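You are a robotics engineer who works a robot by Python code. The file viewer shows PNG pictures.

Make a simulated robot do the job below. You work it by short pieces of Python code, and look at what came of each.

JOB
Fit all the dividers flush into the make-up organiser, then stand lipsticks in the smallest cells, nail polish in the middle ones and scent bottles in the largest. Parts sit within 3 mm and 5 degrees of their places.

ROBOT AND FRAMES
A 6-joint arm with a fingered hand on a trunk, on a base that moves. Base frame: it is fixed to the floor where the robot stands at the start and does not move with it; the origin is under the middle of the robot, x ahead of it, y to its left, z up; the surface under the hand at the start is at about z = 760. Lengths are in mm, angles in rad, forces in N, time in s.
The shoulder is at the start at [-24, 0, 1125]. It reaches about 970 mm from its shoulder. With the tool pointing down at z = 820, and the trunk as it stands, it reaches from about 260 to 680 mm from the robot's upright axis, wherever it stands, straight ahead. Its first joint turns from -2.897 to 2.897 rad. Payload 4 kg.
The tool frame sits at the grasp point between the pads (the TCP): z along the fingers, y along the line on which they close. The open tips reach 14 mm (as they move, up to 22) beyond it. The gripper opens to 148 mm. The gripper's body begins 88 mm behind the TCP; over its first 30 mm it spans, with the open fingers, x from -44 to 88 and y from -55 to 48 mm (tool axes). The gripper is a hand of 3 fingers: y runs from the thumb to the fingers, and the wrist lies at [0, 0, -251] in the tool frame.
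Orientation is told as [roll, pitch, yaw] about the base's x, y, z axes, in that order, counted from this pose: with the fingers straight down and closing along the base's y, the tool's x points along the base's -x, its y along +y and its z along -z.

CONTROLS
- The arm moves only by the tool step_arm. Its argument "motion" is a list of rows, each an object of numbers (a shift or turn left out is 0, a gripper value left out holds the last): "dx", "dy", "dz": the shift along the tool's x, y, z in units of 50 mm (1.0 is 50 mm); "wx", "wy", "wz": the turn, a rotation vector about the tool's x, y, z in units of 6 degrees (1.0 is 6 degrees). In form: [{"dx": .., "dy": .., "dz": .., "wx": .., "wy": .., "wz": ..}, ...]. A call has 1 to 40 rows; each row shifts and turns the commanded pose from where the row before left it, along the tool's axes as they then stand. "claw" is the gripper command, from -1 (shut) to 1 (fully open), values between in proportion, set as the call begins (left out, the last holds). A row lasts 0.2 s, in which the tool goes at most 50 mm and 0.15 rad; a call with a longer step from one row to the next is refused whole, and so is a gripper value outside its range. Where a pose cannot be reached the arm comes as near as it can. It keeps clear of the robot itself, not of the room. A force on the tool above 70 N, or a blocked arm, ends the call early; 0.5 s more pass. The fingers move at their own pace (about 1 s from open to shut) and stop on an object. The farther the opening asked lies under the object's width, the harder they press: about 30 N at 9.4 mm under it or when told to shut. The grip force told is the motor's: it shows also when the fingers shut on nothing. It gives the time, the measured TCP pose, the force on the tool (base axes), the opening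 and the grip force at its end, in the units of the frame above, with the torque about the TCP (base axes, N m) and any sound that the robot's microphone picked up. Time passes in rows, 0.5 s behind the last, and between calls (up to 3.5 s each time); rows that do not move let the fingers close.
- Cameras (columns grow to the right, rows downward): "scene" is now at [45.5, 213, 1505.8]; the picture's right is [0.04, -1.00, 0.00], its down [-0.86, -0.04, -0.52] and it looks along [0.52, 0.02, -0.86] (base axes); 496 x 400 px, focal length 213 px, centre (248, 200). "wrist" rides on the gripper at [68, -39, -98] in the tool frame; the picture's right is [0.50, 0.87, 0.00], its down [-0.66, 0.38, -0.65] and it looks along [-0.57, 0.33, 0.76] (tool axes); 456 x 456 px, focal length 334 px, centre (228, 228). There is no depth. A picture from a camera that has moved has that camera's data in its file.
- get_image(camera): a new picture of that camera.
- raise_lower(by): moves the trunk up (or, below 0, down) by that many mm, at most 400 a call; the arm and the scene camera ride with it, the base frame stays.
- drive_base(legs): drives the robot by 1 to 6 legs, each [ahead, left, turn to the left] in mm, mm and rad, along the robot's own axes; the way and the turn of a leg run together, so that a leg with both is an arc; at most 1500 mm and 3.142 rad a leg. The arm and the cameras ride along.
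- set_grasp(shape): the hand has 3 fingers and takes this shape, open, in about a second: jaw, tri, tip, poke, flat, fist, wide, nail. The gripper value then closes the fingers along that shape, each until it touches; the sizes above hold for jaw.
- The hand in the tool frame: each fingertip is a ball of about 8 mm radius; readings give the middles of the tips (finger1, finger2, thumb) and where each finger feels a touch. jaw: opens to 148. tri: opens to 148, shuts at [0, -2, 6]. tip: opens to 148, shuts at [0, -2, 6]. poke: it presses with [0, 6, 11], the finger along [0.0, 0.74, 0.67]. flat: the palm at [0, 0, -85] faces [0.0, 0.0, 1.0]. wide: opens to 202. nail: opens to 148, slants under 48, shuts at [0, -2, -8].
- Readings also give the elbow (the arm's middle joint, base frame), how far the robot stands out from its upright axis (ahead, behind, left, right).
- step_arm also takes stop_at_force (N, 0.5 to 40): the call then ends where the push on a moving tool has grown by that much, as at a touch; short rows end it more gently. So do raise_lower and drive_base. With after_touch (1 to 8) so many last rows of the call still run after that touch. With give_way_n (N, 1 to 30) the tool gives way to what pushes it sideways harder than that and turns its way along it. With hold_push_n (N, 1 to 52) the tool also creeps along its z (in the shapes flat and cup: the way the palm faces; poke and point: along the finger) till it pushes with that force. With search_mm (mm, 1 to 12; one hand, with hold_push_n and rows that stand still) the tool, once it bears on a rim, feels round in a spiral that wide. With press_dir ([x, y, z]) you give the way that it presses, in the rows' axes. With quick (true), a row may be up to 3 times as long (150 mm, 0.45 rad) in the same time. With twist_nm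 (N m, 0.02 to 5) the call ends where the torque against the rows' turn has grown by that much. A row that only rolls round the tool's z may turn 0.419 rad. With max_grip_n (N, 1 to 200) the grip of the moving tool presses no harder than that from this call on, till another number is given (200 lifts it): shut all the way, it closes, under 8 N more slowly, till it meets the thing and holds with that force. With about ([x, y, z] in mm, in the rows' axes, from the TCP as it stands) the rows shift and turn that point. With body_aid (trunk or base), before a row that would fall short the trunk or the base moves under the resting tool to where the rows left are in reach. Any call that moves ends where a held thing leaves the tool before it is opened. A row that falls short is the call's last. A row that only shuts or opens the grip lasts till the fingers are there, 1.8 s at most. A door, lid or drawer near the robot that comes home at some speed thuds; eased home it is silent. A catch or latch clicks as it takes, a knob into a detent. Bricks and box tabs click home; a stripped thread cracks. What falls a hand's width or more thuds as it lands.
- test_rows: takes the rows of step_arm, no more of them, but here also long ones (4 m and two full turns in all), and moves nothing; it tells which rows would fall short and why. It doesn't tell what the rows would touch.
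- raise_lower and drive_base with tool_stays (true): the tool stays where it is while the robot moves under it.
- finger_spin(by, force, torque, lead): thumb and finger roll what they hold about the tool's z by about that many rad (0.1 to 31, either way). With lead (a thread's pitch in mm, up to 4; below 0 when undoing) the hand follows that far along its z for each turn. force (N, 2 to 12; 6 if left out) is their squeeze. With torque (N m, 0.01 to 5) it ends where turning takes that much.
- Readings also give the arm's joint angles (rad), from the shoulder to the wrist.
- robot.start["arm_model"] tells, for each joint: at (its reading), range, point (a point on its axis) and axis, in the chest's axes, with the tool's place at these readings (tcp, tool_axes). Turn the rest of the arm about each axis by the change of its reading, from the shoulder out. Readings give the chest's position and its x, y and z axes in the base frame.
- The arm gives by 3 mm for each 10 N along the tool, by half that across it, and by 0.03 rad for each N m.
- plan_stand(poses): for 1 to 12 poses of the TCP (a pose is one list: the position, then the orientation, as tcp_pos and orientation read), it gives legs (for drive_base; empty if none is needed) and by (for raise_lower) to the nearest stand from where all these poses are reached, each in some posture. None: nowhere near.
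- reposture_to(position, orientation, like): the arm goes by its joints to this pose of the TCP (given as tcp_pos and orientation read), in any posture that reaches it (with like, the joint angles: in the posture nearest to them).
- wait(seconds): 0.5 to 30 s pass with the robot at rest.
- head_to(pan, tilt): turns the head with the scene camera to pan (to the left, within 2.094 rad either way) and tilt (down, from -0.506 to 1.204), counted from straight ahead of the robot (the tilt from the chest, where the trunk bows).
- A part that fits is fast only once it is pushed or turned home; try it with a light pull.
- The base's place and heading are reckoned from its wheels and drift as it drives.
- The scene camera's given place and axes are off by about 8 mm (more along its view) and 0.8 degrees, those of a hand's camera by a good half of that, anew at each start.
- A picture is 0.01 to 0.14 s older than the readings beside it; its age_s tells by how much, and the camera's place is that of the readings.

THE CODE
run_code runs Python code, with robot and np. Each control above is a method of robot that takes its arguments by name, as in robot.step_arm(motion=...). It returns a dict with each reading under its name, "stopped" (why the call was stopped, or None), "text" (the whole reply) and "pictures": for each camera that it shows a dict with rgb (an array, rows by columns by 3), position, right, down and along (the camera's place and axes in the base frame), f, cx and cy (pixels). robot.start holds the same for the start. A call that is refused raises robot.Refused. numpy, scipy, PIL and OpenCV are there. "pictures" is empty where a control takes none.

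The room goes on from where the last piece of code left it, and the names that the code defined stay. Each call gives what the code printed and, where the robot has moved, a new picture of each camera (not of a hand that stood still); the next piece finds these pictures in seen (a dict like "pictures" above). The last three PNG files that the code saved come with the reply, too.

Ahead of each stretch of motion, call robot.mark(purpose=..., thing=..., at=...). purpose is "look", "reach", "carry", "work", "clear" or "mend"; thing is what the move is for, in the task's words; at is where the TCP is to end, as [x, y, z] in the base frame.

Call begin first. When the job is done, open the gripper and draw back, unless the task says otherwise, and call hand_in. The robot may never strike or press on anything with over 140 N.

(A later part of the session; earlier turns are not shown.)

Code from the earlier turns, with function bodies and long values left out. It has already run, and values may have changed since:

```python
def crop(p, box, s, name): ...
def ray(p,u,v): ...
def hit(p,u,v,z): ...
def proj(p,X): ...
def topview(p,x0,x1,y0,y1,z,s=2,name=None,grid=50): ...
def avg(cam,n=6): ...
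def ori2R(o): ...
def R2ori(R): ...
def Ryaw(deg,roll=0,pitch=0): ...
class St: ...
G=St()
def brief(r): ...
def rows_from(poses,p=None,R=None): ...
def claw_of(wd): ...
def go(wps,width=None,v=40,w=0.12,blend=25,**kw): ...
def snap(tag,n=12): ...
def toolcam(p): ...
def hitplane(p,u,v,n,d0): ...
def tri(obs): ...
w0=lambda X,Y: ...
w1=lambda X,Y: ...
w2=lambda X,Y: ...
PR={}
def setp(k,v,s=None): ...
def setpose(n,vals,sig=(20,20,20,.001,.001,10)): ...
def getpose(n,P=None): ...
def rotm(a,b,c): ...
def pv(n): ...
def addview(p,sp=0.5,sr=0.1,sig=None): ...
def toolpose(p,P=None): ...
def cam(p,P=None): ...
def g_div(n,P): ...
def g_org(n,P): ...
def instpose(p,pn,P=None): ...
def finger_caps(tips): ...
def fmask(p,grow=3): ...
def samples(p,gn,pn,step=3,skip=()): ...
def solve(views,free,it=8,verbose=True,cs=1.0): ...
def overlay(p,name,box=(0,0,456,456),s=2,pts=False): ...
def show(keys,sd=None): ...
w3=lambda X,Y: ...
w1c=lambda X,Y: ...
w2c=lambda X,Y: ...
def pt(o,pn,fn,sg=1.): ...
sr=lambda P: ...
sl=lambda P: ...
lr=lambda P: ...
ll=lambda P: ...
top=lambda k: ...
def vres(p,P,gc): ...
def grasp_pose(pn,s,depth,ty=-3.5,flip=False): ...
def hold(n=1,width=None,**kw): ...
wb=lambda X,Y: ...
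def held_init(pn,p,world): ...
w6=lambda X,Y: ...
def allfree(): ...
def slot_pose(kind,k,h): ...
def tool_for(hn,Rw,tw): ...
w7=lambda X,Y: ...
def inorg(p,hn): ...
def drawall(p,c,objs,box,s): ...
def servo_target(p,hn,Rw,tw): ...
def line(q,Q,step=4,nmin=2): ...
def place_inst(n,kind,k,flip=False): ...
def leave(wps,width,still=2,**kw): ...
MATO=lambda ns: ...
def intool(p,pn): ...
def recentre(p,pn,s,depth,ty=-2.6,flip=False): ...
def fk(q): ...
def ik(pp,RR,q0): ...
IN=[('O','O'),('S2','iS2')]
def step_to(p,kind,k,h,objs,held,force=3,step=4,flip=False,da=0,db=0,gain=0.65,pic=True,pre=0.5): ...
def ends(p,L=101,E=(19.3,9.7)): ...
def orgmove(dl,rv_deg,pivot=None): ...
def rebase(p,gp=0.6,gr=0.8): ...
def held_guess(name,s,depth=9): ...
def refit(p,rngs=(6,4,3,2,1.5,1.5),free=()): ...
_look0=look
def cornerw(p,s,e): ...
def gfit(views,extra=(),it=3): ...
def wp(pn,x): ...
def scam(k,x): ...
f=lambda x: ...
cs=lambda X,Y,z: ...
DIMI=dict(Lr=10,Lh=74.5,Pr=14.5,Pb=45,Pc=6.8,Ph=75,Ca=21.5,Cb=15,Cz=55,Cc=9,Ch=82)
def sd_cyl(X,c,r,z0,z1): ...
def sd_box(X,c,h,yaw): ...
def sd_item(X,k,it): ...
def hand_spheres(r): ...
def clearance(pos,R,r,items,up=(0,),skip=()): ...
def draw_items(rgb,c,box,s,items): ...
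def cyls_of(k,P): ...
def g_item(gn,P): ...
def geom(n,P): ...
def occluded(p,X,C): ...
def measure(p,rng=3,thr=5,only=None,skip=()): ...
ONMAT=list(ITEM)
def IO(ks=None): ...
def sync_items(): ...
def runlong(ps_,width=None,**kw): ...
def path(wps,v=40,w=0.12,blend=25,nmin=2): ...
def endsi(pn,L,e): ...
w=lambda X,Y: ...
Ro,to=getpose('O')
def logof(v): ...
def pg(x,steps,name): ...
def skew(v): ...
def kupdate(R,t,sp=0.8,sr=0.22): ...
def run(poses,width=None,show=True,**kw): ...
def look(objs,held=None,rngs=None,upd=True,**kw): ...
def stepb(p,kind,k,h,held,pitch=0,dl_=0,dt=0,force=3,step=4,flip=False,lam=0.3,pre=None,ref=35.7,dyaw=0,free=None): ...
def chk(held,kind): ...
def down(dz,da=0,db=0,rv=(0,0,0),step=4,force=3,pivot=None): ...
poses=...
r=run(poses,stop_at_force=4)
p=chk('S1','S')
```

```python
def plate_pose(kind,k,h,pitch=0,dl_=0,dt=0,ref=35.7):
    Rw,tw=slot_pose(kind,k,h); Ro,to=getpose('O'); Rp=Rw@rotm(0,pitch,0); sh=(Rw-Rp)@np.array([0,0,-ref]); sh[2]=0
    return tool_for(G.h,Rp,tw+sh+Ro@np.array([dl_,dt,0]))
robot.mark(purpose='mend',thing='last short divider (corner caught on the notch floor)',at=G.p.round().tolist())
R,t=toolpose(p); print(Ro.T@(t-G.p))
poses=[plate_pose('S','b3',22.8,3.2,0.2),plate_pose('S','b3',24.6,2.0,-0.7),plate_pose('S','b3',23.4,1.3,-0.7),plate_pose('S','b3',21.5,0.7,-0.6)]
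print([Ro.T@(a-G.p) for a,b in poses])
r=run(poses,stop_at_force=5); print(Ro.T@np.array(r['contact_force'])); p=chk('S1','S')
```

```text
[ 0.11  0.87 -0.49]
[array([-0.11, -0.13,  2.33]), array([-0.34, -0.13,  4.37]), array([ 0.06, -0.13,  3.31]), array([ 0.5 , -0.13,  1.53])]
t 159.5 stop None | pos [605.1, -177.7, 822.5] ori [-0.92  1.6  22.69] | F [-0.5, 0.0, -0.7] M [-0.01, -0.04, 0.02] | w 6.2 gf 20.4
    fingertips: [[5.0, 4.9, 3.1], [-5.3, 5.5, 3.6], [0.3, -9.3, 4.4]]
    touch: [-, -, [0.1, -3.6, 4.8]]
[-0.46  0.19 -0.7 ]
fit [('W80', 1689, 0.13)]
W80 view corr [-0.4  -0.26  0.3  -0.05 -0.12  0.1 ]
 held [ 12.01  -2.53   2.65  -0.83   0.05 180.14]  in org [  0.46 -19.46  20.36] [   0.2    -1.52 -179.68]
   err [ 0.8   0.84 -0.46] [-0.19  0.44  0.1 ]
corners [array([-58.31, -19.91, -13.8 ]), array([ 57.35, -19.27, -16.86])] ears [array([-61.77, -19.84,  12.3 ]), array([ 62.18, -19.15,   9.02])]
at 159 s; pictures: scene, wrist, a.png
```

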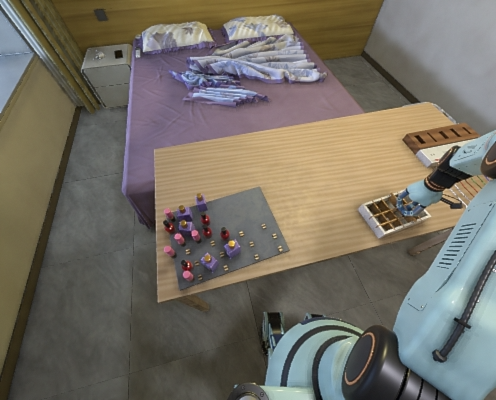

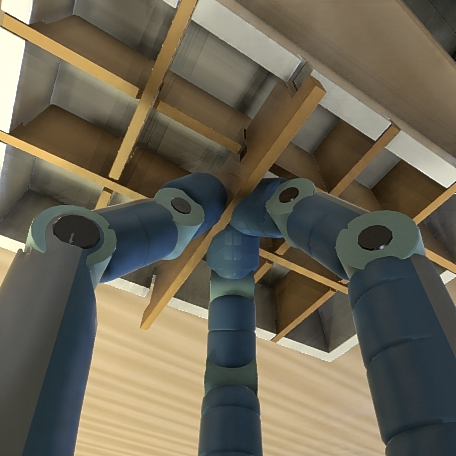

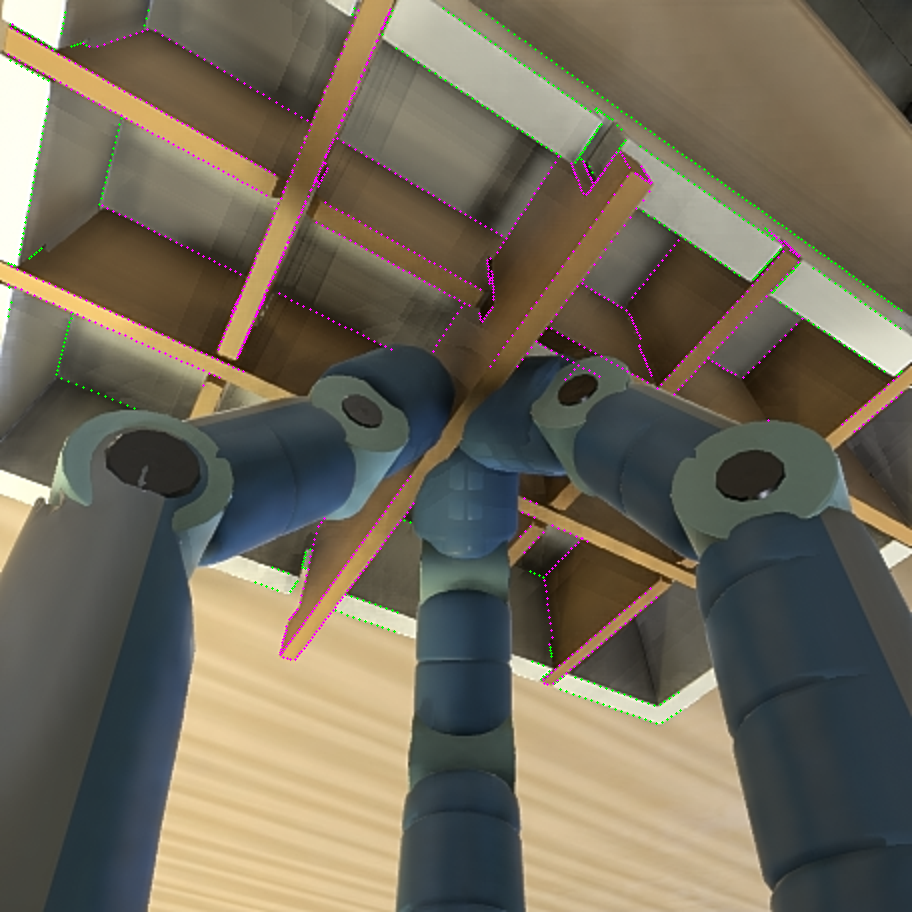

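```python
robot.mark(purpose='carry',thing='last short divider (both slots down)',at=(G.p+[0,0,-14]).round().tolist())
p=stepb(p,'S','b3',12.5,'S1',pitch=0,pre=1.3,step=2.5,force=4,lam=0.8)
```

```text
cmd delta (org axes) [-0.23 -0.49 -8.2 ] rot [ 0.21 -1.46 -0.31]
t 160.8 stop None | pos [604.0, -178.0, 813.2] ori [-0.69  0.06 22.69] | F [0.2, 0.1, -0.9] M [-0.01, -0.01, 0.0] | w 6.2 gf 19.9
    fingertips: [[5.0, 4.9, 3.1], [-5.3, 5.5, 3.6], [0.3, -9.3, 4.4]]
    touch: [-, -, [-0.4, -3.7, 4.9]]
   F org [ 0.22  0.02 -0.9 ] M org [-0.01 -0.01  0.  ]
fit [('W81', 1599, 0.14)]
W81 view corr [ 0.35  0.4   0.35 -0.01 -0.02  0.05]
 held [ 11.97  -2.5    2.61  -0.85  -0.29 180.3 ]  in org [  0.28 -19.9   11.45] [  -0.13   -0.39 -179.52]
   err [ 0.68  0.68 -1.12] [-0.01  0.27  0.38]
corners [array([-57.81, -20.31, -23.86]), array([ 57.88, -19.33, -24.64])] ears [array([-61.79, -20.4 ,   2.17]), array([ 62.21, -19.35,   1.34])]
at 161 s; pictures: scene, wrist, a.png
```

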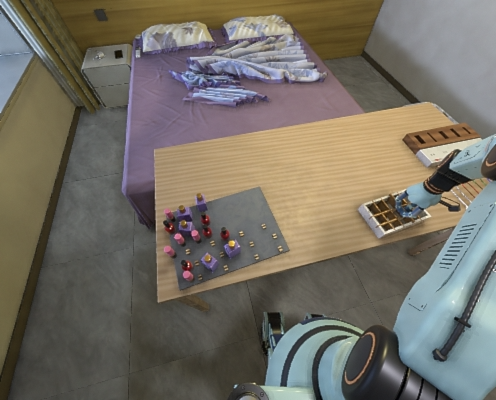

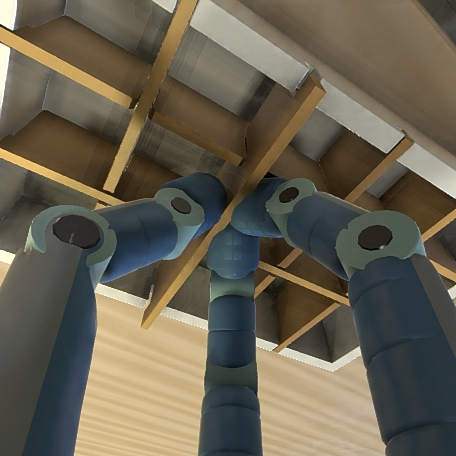

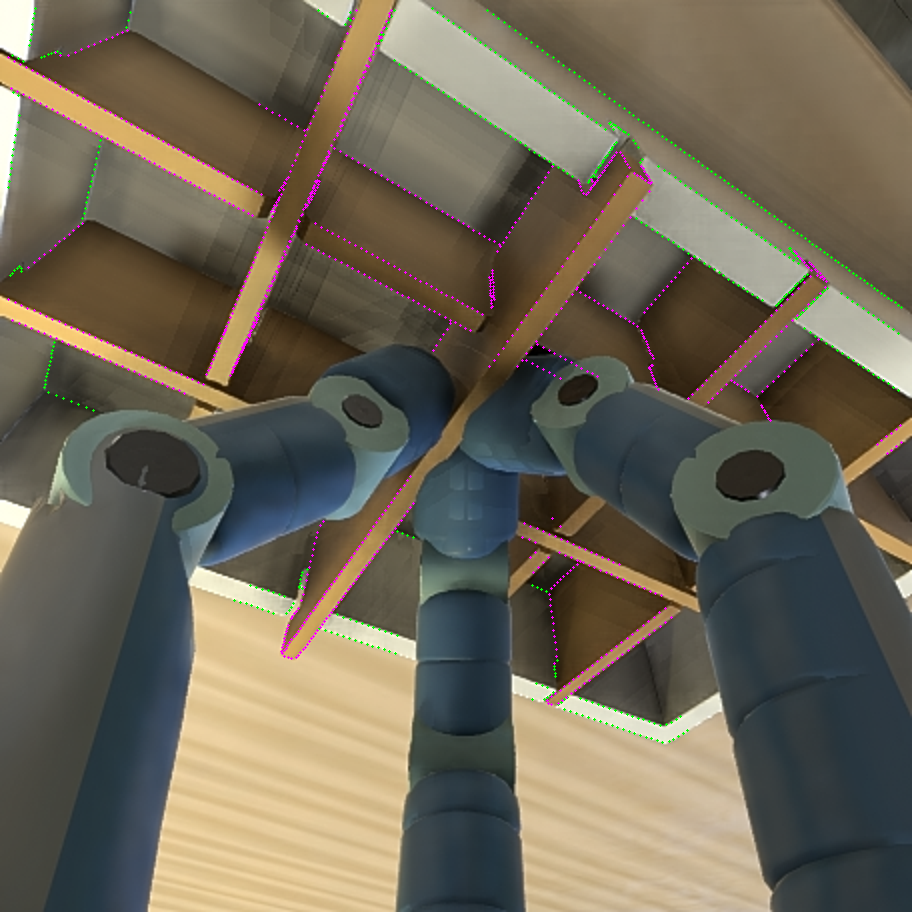

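```python
import inspect
Ro,to=getpose('O')
robot.mark(purpose='carry',thing='short divider',at=[float(x) for x in (G.p+[0,0,-6])])
q1=orgmove([0,0,-1.0],[0,0,-0.5]); q2=orgmove([0,0,-3.5],[0,0,-0.5]); 
r=run([q1,q2],stop_at_force=4); print('   F org',Ro.T@np.array(r['contact_force']),'M org',Ro.T@np.array(r['moment']))
p=chk('S1','S')
```

```text
t 161.7 stop None | pos [604.8, -177.9, 811.0] ori [-0.69  0.29 22.23] | F [1.2, 0.3, 1.2] M [-0.02, 0.01, 0.01] | w 6.2 gf 19.7
    fingertips: [[5.0, 4.9, 3.1], [-5.3, 5.5, 3.6], [0.3, -9.3, 4.4]]
    touch: [-, -, [1.1, -3.8, 5.3]]
   F org [ 1.22 -0.18  1.2 ] M org [-0.01  0.02  0.01]
fit [('W82', 1615, 0.12)]
W82 view corr [-0.25 -0.08  0.28  0.04 -0.11  0.08]
 held [ 12.27  -2.45   2.2   -0.83  -1.91 180.29]  in org [  0.41 -19.8    8.1 ] [ -0.12  -2.02 179.94]
   err [ 0.32  0.6  -0.1 ] [0.   0.2  0.24]
corners [array([-58.66, -19.66, -25.54]), array([ 56.97, -19.79, -29.61])] ears [array([-61.9 , -19.71,   0.59]), array([ 62.03, -19.85,  -3.77])]
at 162 s; pictures: scene, wrist, a.png
```

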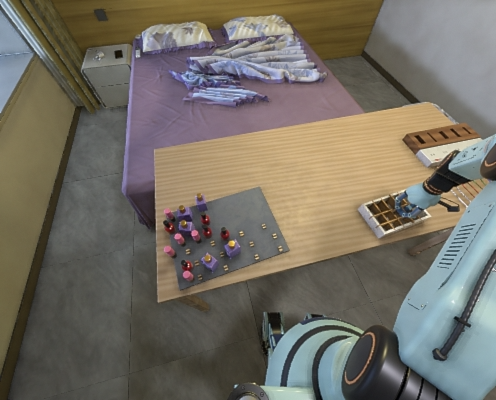

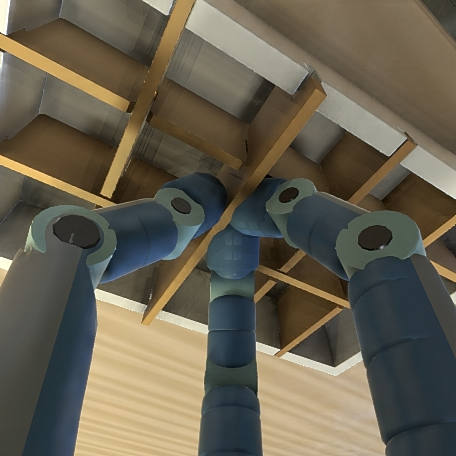

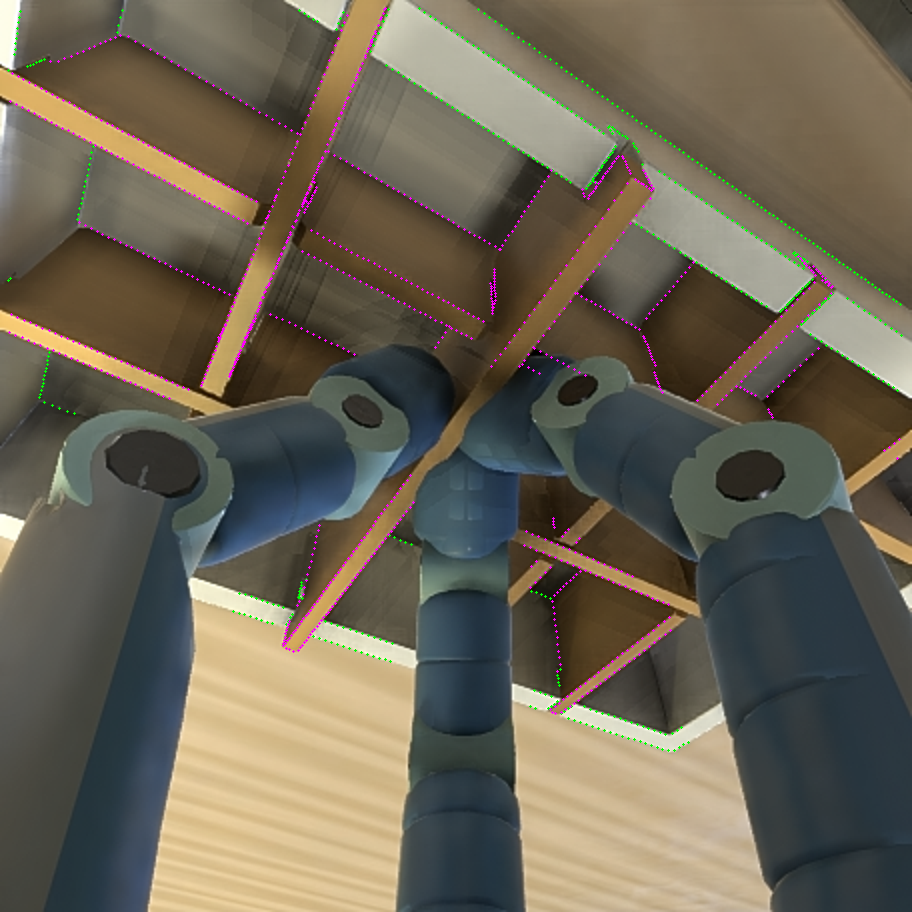

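```python
crop(p,(275,45,345,115),12,'b.png'); overlay(p,'c.png',(275,45,345,115),12)
print(PR['b3'], {k:round(v,2) for k,v in PR.items() if not k[0] in 'him' and not k.startswith('W')})
print(pv('h81'), G.h)
```

```text
0, 'vW5.rz': 0.0, 'vW6.x': 0.12, 'vW6.y': -0.73, 'vW6.z': 0.08, 'vW6.rx': -0.05, 'vW6.ry': 0.03, 'vW6.rz': 0.01, 'oA': 132.85, 'oB': 211.83, 'oH': 41.67, 'oF': 35.88, 'NW': 4.84, 'ND': 12.0, 'NC': 0.0, 'b1': 60.06, 'b2': 19.94, 'b3': -20.09, 'b4': -60.04, 'aA': -30.46, 'aB': 8.44, 'O.x': 608.39, 'O.y': -157.38, 'O.z': 804.73, 'O.rx': 0.0, 'O.ry': 0.0, 'O.rz': 22.58, 'vW7.x': 0.02, 'vW7.y': 0.26, 'vW7.z': 0.29, 'vW7.rx': -0.02, 'vW7.ry': -0.04, 'vW7.rz': 0.06, 'ES1': 9.7, 'ES2': 9.56, 'ES3': 9.59, 'ES4': 10.09, 'EA': 9.57, 'EB': 19.55, 'Db1': 10.12, 'Db2': 10.29, 'Db3': 10.3, 'Db4': 10.28, 'DaA': 20.22, 'DaB': 19.99, 'ES1p': 9.7, 'ES2p': 9.87, 'ES3p': 9.71, 'ES4p': 9.7, 'EAp': 19.0, 'EBp': 10.0, 'DaAr': 10.18, 'DaBr': 10.03, 'vW8.x': -0.75, 'vW8.y': -0.04, 'vW8.z': -0.53, 'vW8.rx': 0.08, 'vW8.ry': 0.01, 'vW8.rz': 0.03, 'vW9.x': -0.15, 'vW9.y': -0.29, 'vW9.z': 0.08, 'vW9.rx': 0.04, 'vW9.ry': -0.01, 'vW9.rz': 0.0, 'vW10.x': 0.14, 'vW10.y': 0.49, 'vW10.z': 0.06, 'vW10.rx': -0.01, 'vW10.ry': -0.01, 'vW10.rz': 0.02, 'vW11.x': 0.21, 'vW11.y': 0.12, 'vW11.z': -0.27, 'vW11.rx': 0.07, 'vW11.ry': -0.05, 'vW11.rz': 0.05, 'vW12.x': -0.81, 'vW12.y': -0.16, 'vW12.z': 0.21, 'vW12.rx': -0.02, 'vW12.ry': -0.06, 'vW12.rz': 0.09, 'vW13.x': 0.03, 'vW13.y': 0.63, 'vW13.z': 0.19, 'vW13.rx': -0.05, 'vW13.ry': 0.01, 'vW13.rz': 0.08, 'vW14.x': 0.65, 'vW14.y': -0.03, 'vW14.z': -0.32, 'vW14.rx': 0.07, 'vW14.ry': 0.1, 'vW14.rz': 0.01, 'vW15.x': 0.11, 'vW15.y': 0.79, 'vW15.z': 0.73, 'vW15.rx': 0.02, 'vW15.ry': 0.1, 'vW15.rz': -0.03, 'vW16.x': -0.61, 'vW16.y': -0.48, 'vW16.z': 0.41,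 'vW16.rx': -0.02, 'vW16.ry': 0.06, 'vW16.rz': 0.01, 'vW17.x': -1.05, 'vW17.y': -1.14, 'vW17.z': 0.43, 'vW17.rx': 0.09, 'vW17.ry': 0.03, 'vW17.rz': -0.0, 'vW18.x': -0.7, 'vW18.y': -0.32, 'vW18.z': -0.19, 'vW18.rx': -0.22, 'vW18.ry': -0.06, 'vW18.rz': 0.08, 'vW19.x': -0.77, 'vW19.y': -0.66, 'vW19.z': 0.08, 'vW19.rx': -0.1, 'vW19.ry': 0.09, 'vW19.rz': 0.07, 'vW20.x': -0.53, 'vW20.y': -0.82, 'vW20.z': -0.1, 'vW20.rx': -0.15, 'vW20.ry': -0.18, 'vW20.rz': 0.12, 'vW21.x': -0.47, 'vW21.y': -0.04, 'vW21.z': 0.04, 'vW21.rx': 0.01, 'vW21.ry': -0.12, 'vW21.rz': 0.02, 'vW22.x': -0.39, 'vW22.y': 0.06, 'vW22.z': -0.25, 'vW22.rx': 0.03, 'vW22.ry': -0.05, 'vW22.rz': 0.04, 'vW23.x': -0.21, 'vW23.y': -0.14, 'vW23.z': -0.13, 'vW23.rx': -0.0, 'vW23.ry': 0.02, 'vW23.rz': 0.07, 'vW24.x': -0.07, 'vW24.y': -0.38, 'vW24.z': 0.17, 'vW24.rx': -0.02, 'vW24.ry': 0.02, 'vW24.rz': 0.01, 'vW26.x': -0.13, 'vW26.y': -0.56, 'vW26.z': -0.62, 'vW26.rx': -0.04, 'vW26.ry': -0.1, 'vW26.rz': -0.07, 'vW27.x': -0.04, 'vW27.y': 0.02, 'vW27.z': -0.19, 'vW27.rx': 0.03, 'vW27.ry': -0.05, 'vW27.rz': -0.05, 'vW28.x': -0.08, 'vW28.y': -0.09, 'vW28.z': -0.9, 'vW28.rx': 0.09, 'vW28.ry': 0.14, 'vW28.rz': -0.02, 'vW29.x': -0.14, 'vW29.y': -0.1, 'vW29.z': 0.17, 'vW29.rx': 0.04, 'vW29.ry': 0.14, 'vW29.rz': 0.02, 'vW30.x': 0.22, 'vW30.y': -0.16, 'vW30.z': -0.05, 'vW30.rx': 0.04, 'vW30.ry': 0.06, 'vW30.rz': 0.0, 'vW31.x': -0.76, 'vW31.y': 0.2, 'vW31.z': -0.25, 'vW31.rx': 0.08, 'vW31.ry': 0.1, 'vW31.rz': 0.1, 'vW32.x': -0.27, 'vW32.y': -0.3, 'vW32.z': -0.19, 'vW32.rx': 0.04, 'vW32.ry': 0.0, 'vW32.rz': 0.05, 'vW33.x': -0.01, 'vW33.y': 0.12, 'vW33.z': 0.46, 'vW33.rx': -0.04, 'vW33.ry': 0.24, 'vW33.rz': -0.05, 'vW34.x': 0.15, 'vW34.y': 0.34, 'vW34.z': -0.08, 'vW34.rx': 0.01, 'vW34.ry': -0.03, 'vW34.rz': -0.05, 'vW35.x': 0.35, 'vW35.y':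 1.4, 'vW35.z': 0.47, 'vW35.rx': -0.05, 'vW35.ry': -0.09, 'vW35.rz': 0.01, 'vW36.x': 0.09, 'vW36.y': -0.15, 'vW36.z': 0.47, 'vW36.rx': 0.02, 'vW36.ry': 0.03, 'vW36.rz': 0.04, 'Lr': 11.23, 'Lh': 73.1, 'Pr': 15.94, 'Pb': 36.0, 'Ps': 43.0, 'Pc': 8.19, 'Ph': 74.92, 'Ca': 22.52, 'Cb': 16.97, 'Cz': 53.86, 'Cc': 10.25, 'Ch': 83.26, 'vW37.x': 0.03, 'vW37.y': 0.38, 'vW37.z': -0.85, 'vW37.rx': -0.01, 'vW37.ry': -0.11, 'vW37.rz': -0.05, 'vW38.x': -0.65, 'vW38.y': -0.1, 'vW38.z': 0.0, 'vW38.rx': -0.16, 'vW38.ry': -0.12, 'vW38.rz': -0.05, 'vW39.x': -0.8, 'vW39.y': -0.07, 'vW39.z': -0.1, 'vW39.rx': -0.11, 'vW39.ry': 0.03, 'vW39.rz': -0.07, 'vW41.x': -0.47, 'vW41.y': 0.61, 'vW41.z': 0.61, 'vW41.rx': 0.15, 'vW41.ry': 0.03, 'vW41.rz': 0.01, 'vW42.x': 0.36, 'vW42.y': -0.99, 'vW42.z': -0.71, 'vW42.rx': 0.24, 'vW42.ry': 0.1, 'vW42.rz': -0.01, 'vW43.x': -0.96, 'vW43.y': -0.33, 'vW43.z': 0.11, 'vW43.rx': 0.23, 'vW43.ry': 0.12, 'vW43.rz': -0.07, 'vW44.x': -0.08, 'vW44.y': 0.53, 'vW44.z': 1.01, 'vW44.rx': 0.07, 'vW44.ry': 0.03, 'vW44.rz': 0.04, 'vW45.x': -0.71, 'vW45.y': -0.28, 'vW45.z': -0.32, 'vW45.rx': 0.15, 'vW45.ry': -0.16, 'vW45.rz': 0.03, 'vW46.x': -0.07, 'vW46.y': 0.43, 'vW46.z': 0.2, 'vW46.rx': 0.12, 'vW46.ry': 0.02, 'vW46.rz': 0.03, 'vW47.x': -0.57, 'vW47.y': -0.27, 'vW47.z': -0.14, 'vW47.rx': 0.15, 'vW47.ry': -0.12, 'vW47.rz': 0.14, 'vW48.x': -0.29, 'vW48.y': -0.47, 'vW48.z': 0.44, 'vW48.rx': 0.06, 'vW48.ry': 0.01, 'vW48.rz': 0.14, 'vW49.x': -0.13, 'vW49.y': -0.55, 'vW49.z': 0.54, 'vW49.rx': 0.04, 'vW49.ry': 0.01, 'vW49.rz': 0.08, 'vW50.x': -0.14, 'vW50.y': -0.56, 'vW50.z': 0.54, 'vW50.rx': 0.05, 'vW50.ry': 0.01, 'vW50.rz': 0.07, 'vW51.x': -0.02, 'vW51.y': -0.22, 'vW51.z': 0.76, 'vW51.rx': 0.01, 'vW51.ry': 0.01, 'vW51.rz': 0.09, 'vW52.x': -0.49, 'vW52.y': 0.54, 'vW52.z': -0.2, 'vW52.rx':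 0.05, 'vW52.ry': 0.03, 'vW52.rz': 0.02, 'vW53.x': -0.6, 'vW53.y': -0.59, 'vW53.z': 0.78, 'vW53.rx': 0.17, 'vW53.ry': 0.11, 'vW53.rz': -0.03, 'vW54.x': 0.4, 'vW54.y': -0.16, 'vW54.z': 0.65, 'vW54.rx': 0.13, 'vW54.ry': 0.03, 'vW54.rz': -0.03, 'vW56.x': 0.52, 'vW56.y': -0.15, 'vW56.z': 0.62, 'vW56.rx': 0.1, 'vW56.ry': 0.16, 'vW56.rz': -0.04, 'vW57.x': -0.6, 'vW57.y': 0.26, 'vW57.z': 0.43, 'vW57.rx': 0.1, 'vW57.ry': 0.21, 'vW57.rz': 0.0, 'vW58.x': -0.4, 'vW58.y': 0.12, 'vW58.z': 0.73, 'vW58.rx': 0.17, 'vW58.ry': 0.17, 'vW58.rz': -0.11, 'vW59.x': 0.54, 'vW59.y': -0.45, 'vW59.z': 0.02, 'vW59.rx': 0.21, 'vW59.ry': 0.2, 'vW59.rz': 0.02, 'vW60.x': -0.61, 'vW60.y': -0.04, 'vW60.z': 0.13, 'vW60.rx': 0.14, 'vW60.ry': 0.17, 'vW60.rz': -0.04, 'vW61.x': -0.22, 'vW61.y': 0.87, 'vW61.z': 0.54, 'vW61.rx': 0.18, 'vW61.ry': 0.22, 'vW61.rz': -0.06, 'vW62.x': 0.13, 'vW62.y': 0.58, 'vW62.z': 0.05, 'vW62.rx': 0.21, 'vW62.ry': 0.16, 'vW62.rz': 0.02, 'vW63.x': -0.62, 'vW63.y': -0.02, 'vW63.z': 0.84, 'vW63.rx': -0.04, 'vW63.ry': -0.02, 'vW63.rz': -0.0, 'vW64.x': -0.72, 'vW64.y': -0.17, 'vW64.z': -0.53, 'vW64.rx': -0.04, 'vW64.ry': -0.06, 'vW64.rz': 0.09, 'vW66.x': -0.75, 'vW66.y': 0.95, 'vW66.z': 0.54, 'vW66.rx': 0.02, 'vW66.ry': -0.08, 'vW66.rz': 0.03, 'vW67.x': -0.08, 'vW67.y': -0.31, 'vW67.z': 0.33, 'vW67.rx': 0.08, 'vW67.ry': -0.21, 'vW67.rz': 0.09, 'vW68.x': 0.06, 'vW68.y': 0.27, 'vW68.z': 0.43, 'vW68.rx': 0.07, 'vW68.ry': -0.22, 'vW68.rz': 0.04, 'vW69.x': -0.52, 'vW69.y': -0.34, 'vW69.z': 0.39, 'vW69.rx': 0.07, 'vW69.ry': -0.12, 'vW69.rz': 0.02, 'vW70.x': -0.55, 'vW70.y': -0.58, 'vW70.z': -0.04, 'vW70.rx': -0.02, 'vW70.ry': -0.18, 'vW70.rz': 0.02, 'vW71.x': 0.58, 'vW71.y': -0.0, 'vW71.z': 1.34, 'vW71.rx': 0.03, 'vW71.ry': -0.17, 'vW71.rz': 0.04, 'vW72.x': -0.63, 'vW72.y': -0.48, 'vW72.z': 1.09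, 'vW72.rx': 0.05, 'vW72.ry': -0.14, 'vW72.rz': 0.02, 'vW73.x': 0.01, 'vW73.y': -0.0, 'vW73.z': 0.18, 'vW73.rx': 0.02, 'vW73.ry': 0.01, 'vW73.rz': 0.0, 'vW74.x': -0.36, 'vW74.y': 0.25, 'vW74.z': -0.86, 'vW74.rx': 0.02, 'vW74.ry': -0.04, 'vW74.rz': -0.02, 'vW76.x': 0.6, 'vW76.y': 0.04, 'vW76.z': 0.64, 'vW76.rx': 0.06, 'vW76.ry': 0.03, 'vW76.rz': 0.08, 'vW77.x': -0.16, 'vW77.y': -0.06, 'vW77.z': 0.53, 'vW77.rx': 0.02, 'vW77.ry': -0.01, 'vW77.rz': 0.07, 'vW78.x': -0.14, 'vW78.y': -0.3, 'vW78.z': -0.11, 'vW78.rx': 0.02, 'vW78.ry': -0.03, 'vW78.rz': 0.08, 'vW79.x': -0.92, 'vW79.y': 0.35, 'vW79.z': -0.98, 'vW79.rx': 0.04, 'vW79.ry': -0.05, 'vW79.rz': 0.1, 'vW80.x': -0.4, 'vW80.y': -0.26, 'vW80.z': 0.3, 'vW80.rx': -0.05, 'vW80.ry': -0.12, 'vW80.rz': 0.1, 'vW81.x': 0.35, 'vW81.y': 0.4, 'vW81.z': 0.35, 'vW81.rx': -0.01, 'vW81.ry': -0.02, 'vW81.rz': 0.05, 'vW82.x': -0.25, 'vW82.y': -0.08, 'vW82.z': 0.28, 'vW82.rx': 0.04, 'vW82.ry': -0.11, 'vW82.rz': 0.08}
[ 11.97  -2.5    2.61  -0.85  -0.29 180.3 ] h82
at 162 s; pictures: b.png, c.png
```

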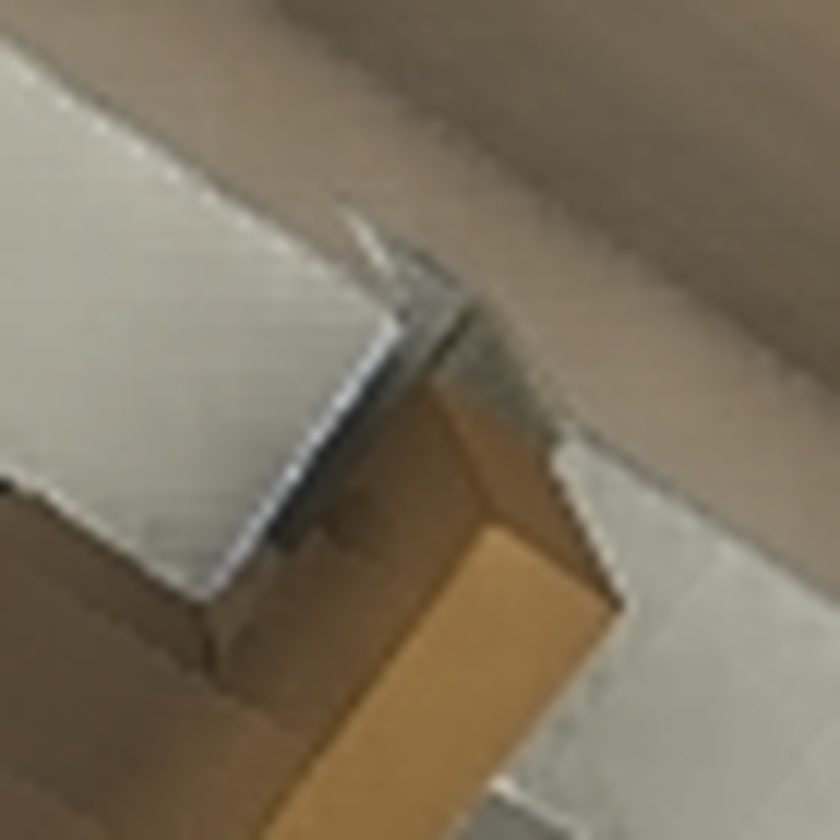

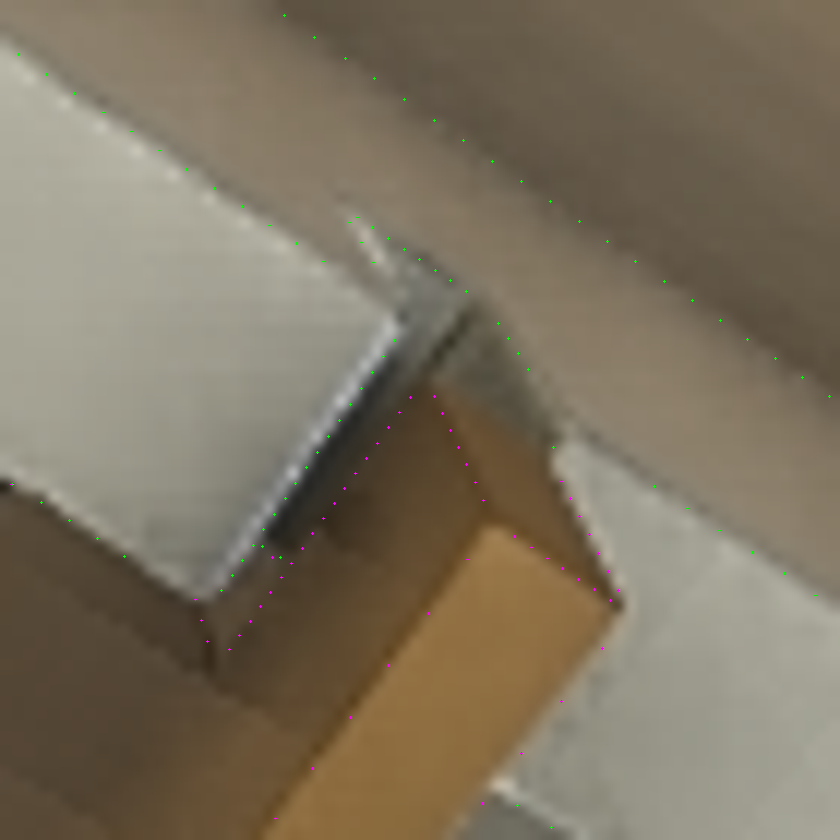

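```python
q1=orgmove([0,-0.8,0.0],[0,0,0]); q2=orgmove([0,-0.9,-2.0],[0,0,0]); 
r=run([q1,q2],stop_at_force=5); print('   F org',Ro.T@np.array(r['contact_force']),'M org',Ro.T@np.array(r['moment']))
p=chk('S1','S'); crop(p,(275,45,345,115),12,'b.png')
```

```text
t 162.6 stop None | pos [604.4, -179.0, 809.7] ori [-0.69  0.17 22.23] | F [0.4, 1.4, -0.5] M [-0.01, 0.0, 0.03] | w 6.2 gf 19.8
    fingertips: [[5.0, 4.9, 3.1], [-5.3, 5.5, 3.6], [0.3, -9.3, 4.4]]
    touch: [-, -, [0.0, -4.5, 4.9]]
   F org [ 0.91  1.14 -0.5 ] M org [-0.01  0.    0.03]
fit [('W83', 1534, 0.13)]
W83 view corr [-0.76 -0.03 -0.11  0.02 -0.05  0.04]
 held [ 11.99  -2.49   2.68  -1.01  -1.17 180.46]  in org [ -0.23 -20.59   6.64] [  -0.33   -1.28 -179.87]
   err [-0.11  0.51 -0.02] [0.03 0.16 0.2 ]
corners [array([-58.86, -20.52, -27.77]), array([ 56.81, -20.25, -30.34])] ears [array([-62.43, -20.68,  -1.68]), array([ 61.54, -20.39,  -4.44])]
at 163 s; pictures: scene, wrist, a.png, b.png
```

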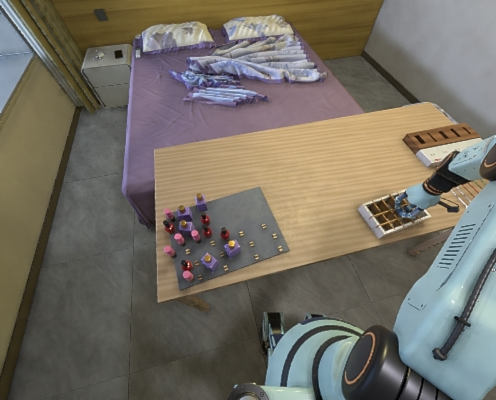

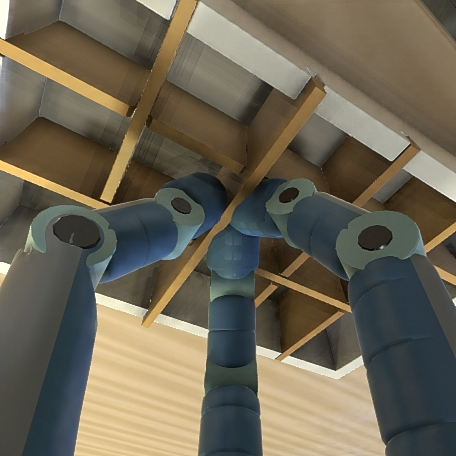

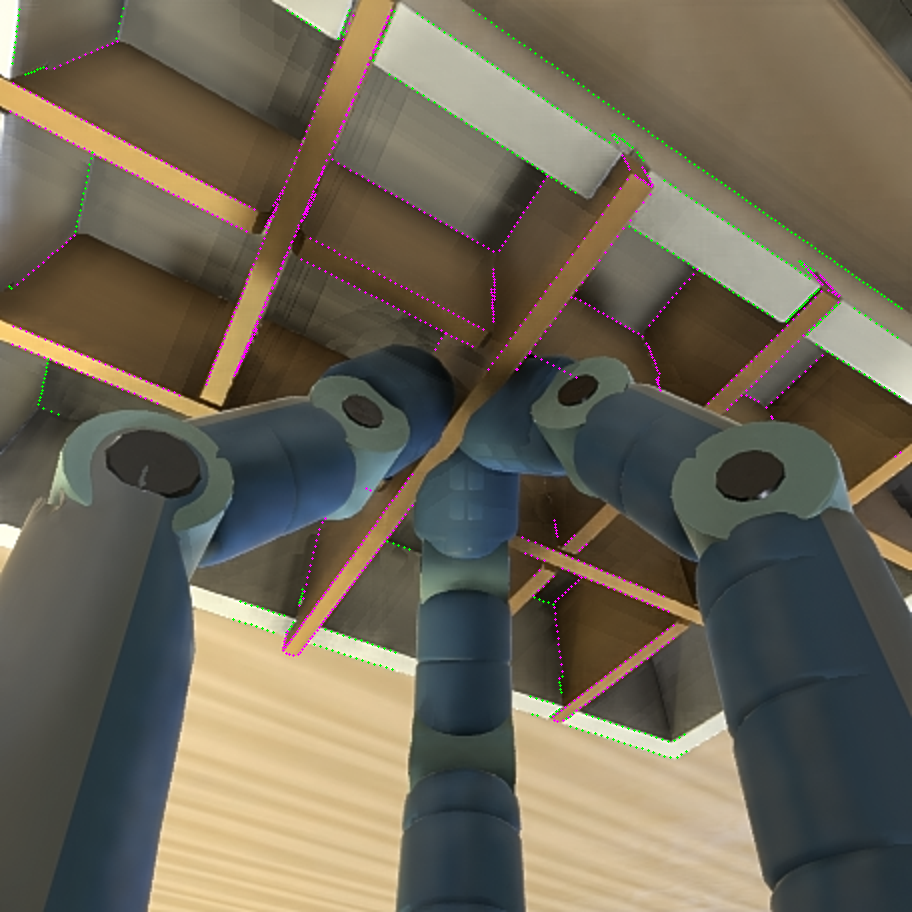

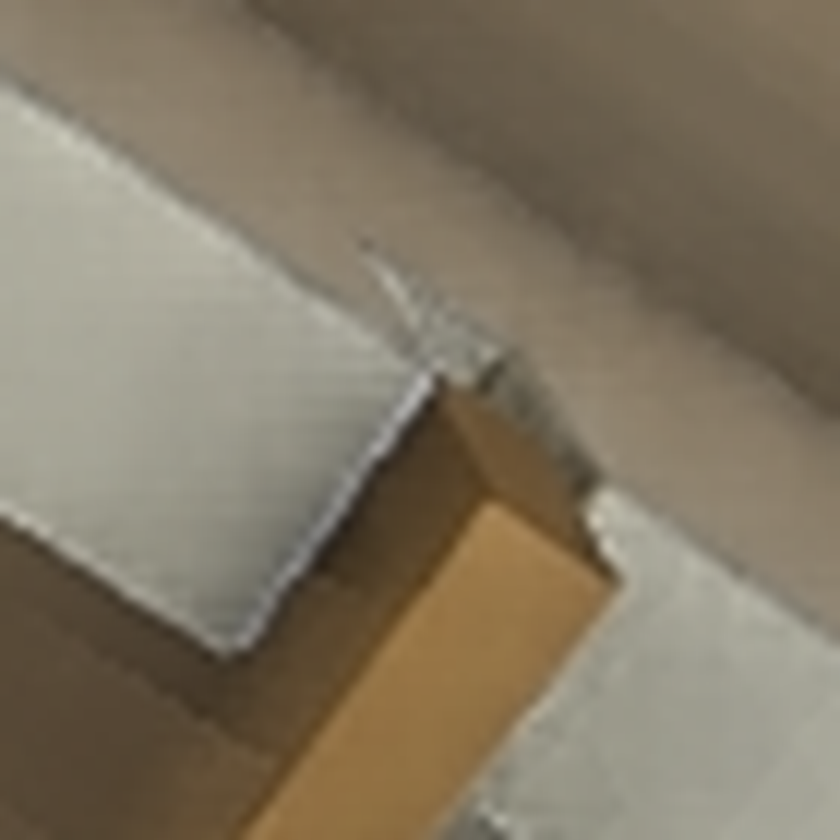

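```python
q1=orgmove([0,0.3,-1.3],[0,0,0])
r=run([q1],stop_at_force=4); print('   F org',Ro.T@np.array(r['contact_force']))
robot.mark(purpose='clear',thing='short divider',at=[float(x) for x in (G.p+[0,0,12])])
r=leave([(G.p+[0,0,12],None)],12,v=12)
place_inst('S1','S','b3'); IN.append(('S1','iS1'))
p=look(IN,None,free=[pn for gn,pn in IN[1:]]); overlay(p,'a.png')
for gn,pn in IN[1:]: print(gn,pv(pn))
```

```text
t 163.0 stop None | pos [604.5, -178.9, 809.2] ori [-0.69  0.17 22.23] | F [0.4, 0.2, 1.2] M [0.0, 0.03, -0.02] | w 6.2 gf 19.9
    fingertips: [[5.0, 4.9, 3.1], [-5.3, 5.5, 3.6], [0.3, -9.3, 4.4]]
    touch: [-, -, [0.0, -3.0, 5.2]]
   F org [0.45 0.03 1.2 ]
t 165.3 stop None | pos [604.3, -177.4, 818.4] ori [-0.69  0.17 22.23] | F [-0.9, -0.5, -0.3] M [0.04, -0.01, -0.01] | w 12.6 gf 0.2
    fingertips: [[8.2, 5.9, 4.1], [-8.3, 7.5, 4.1], [0.6, -13.4, 4.9]]
fit [('W84', 1594, 0.13)]
W84 view corr [ 0.53 -0.78  0.47 -0.03 -0.1   0.07]
   err [ 0.12 -0.1  -0.55] [-0.03  0.09  0.16]
S2 [ -0.23  59.9    0.33  -0.25   0.02 180.14]
A [-30.88  -0.15  -0.07   0.01  -0.1   90.13]
S3 [ -0.02 -59.8    0.35   0.73  -0.04 180.12]
S4 [ -0.81  20.     0.37   0.05   0.05 180.01]
B [  8.56  -0.5   -0.49   0.98   0.14 -89.86]
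S1 [ -0.22 -19.87   0.06  -0.23   0.08 180.15]
at 165 s; pictures: scene, wrist, a.png
```

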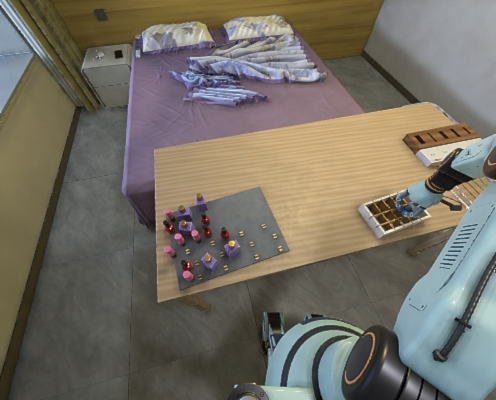

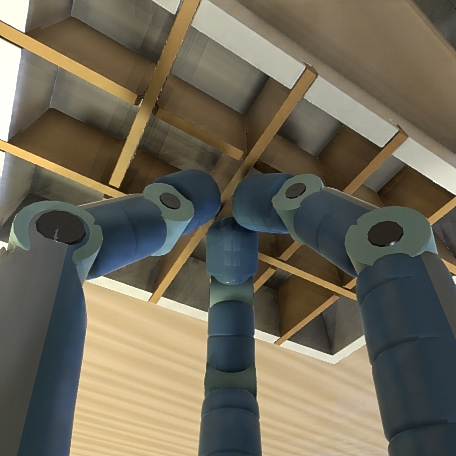

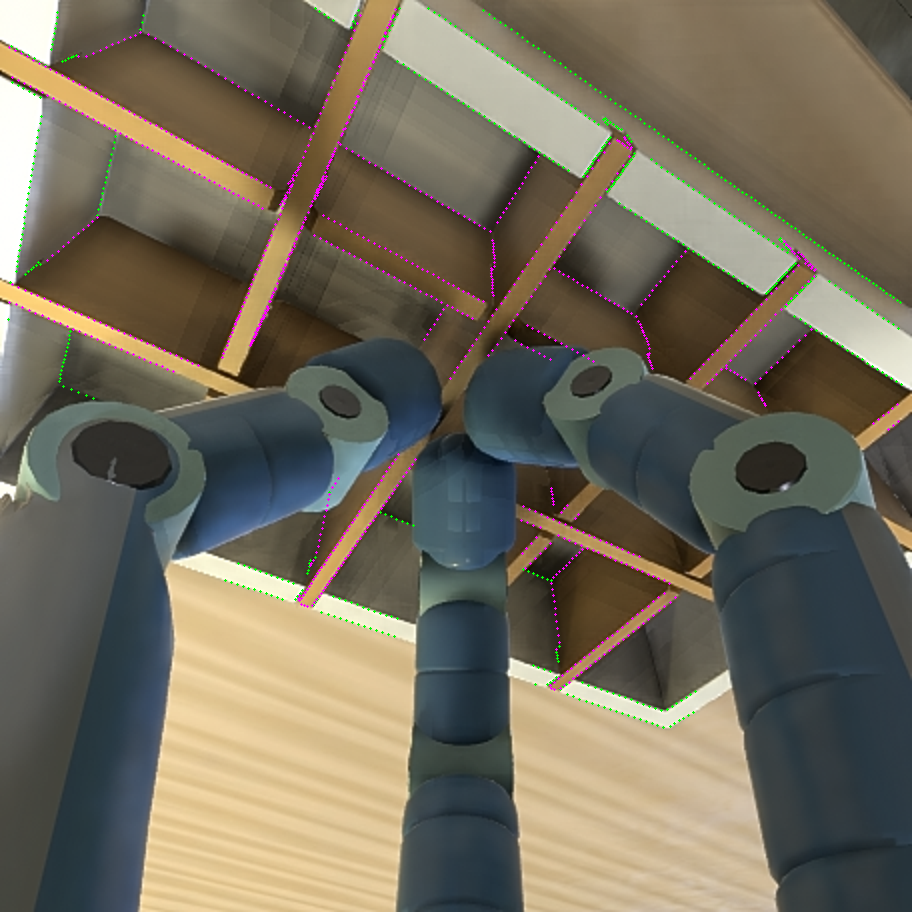

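```python
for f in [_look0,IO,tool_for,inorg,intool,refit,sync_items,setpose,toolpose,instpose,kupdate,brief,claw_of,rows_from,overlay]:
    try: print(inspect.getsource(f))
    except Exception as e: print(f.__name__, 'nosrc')
print(DIMI); print(ONMAT)
seenw=set()
for l in G.log:
    w=round(l['opening']) if 'opening' in l else None
    if w is None: print(l.keys()); break
    if w not in seenw:
        seenw.add(w); print(w,l.get('fingertips'),l.get('grip_force'))
```

```text
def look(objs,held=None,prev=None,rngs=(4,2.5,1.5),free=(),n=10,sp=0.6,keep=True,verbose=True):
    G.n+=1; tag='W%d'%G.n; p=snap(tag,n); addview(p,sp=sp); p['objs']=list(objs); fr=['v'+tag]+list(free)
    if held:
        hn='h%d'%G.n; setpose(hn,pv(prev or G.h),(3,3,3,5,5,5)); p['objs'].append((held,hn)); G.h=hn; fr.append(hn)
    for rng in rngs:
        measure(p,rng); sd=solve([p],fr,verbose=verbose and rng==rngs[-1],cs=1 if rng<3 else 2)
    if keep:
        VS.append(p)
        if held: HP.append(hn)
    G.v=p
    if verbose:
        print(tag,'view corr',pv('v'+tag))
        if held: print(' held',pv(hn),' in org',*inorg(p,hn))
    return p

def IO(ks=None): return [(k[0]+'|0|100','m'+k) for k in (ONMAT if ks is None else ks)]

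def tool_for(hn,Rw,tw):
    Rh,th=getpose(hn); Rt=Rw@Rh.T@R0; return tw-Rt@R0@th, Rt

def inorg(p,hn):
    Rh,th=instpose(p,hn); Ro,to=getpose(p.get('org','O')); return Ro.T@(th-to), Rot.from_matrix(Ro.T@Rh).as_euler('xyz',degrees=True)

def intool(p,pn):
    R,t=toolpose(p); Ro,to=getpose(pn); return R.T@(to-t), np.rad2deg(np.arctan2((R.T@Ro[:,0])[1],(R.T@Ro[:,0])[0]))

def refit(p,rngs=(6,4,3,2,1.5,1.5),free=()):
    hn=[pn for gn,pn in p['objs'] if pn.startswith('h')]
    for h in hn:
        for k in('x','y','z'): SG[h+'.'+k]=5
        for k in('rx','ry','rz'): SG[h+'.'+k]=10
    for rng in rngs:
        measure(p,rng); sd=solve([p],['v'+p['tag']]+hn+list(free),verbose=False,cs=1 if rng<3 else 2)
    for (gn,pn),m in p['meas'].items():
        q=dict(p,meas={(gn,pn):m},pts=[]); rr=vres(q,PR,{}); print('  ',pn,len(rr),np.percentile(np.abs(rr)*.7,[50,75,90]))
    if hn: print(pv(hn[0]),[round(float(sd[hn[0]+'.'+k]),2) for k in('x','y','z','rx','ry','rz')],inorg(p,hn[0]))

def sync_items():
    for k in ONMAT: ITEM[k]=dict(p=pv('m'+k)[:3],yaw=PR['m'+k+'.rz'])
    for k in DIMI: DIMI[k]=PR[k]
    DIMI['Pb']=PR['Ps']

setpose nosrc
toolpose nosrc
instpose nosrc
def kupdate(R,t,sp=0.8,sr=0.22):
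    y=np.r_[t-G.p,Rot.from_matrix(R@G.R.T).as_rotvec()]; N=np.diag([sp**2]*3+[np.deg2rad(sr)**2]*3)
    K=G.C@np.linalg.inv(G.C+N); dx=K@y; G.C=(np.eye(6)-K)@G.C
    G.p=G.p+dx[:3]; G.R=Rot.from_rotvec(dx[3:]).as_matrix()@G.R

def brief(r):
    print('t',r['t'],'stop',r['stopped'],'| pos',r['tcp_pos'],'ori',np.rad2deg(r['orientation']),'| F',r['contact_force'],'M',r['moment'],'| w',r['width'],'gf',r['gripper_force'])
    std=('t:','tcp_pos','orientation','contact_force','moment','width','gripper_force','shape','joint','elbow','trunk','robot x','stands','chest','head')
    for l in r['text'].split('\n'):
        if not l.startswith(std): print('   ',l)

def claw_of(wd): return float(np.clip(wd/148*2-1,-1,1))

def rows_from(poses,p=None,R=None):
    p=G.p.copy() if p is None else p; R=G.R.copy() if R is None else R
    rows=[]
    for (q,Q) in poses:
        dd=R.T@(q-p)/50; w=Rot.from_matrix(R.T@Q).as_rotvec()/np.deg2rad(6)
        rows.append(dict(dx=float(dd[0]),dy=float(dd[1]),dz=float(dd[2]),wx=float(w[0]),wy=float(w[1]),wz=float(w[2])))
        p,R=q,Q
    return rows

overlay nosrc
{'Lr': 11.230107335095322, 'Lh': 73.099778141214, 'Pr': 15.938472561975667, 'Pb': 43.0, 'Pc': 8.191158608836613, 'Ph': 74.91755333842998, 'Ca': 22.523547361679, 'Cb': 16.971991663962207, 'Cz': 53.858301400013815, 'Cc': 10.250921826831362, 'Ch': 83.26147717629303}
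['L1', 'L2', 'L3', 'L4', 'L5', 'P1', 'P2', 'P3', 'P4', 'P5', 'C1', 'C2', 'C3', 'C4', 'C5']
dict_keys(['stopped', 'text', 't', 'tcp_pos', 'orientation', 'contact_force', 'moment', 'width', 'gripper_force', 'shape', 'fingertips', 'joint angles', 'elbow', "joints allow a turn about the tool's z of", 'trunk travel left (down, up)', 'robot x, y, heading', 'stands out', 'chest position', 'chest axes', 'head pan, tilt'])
at 165 s; pictures: none, as the robot has not moved
```

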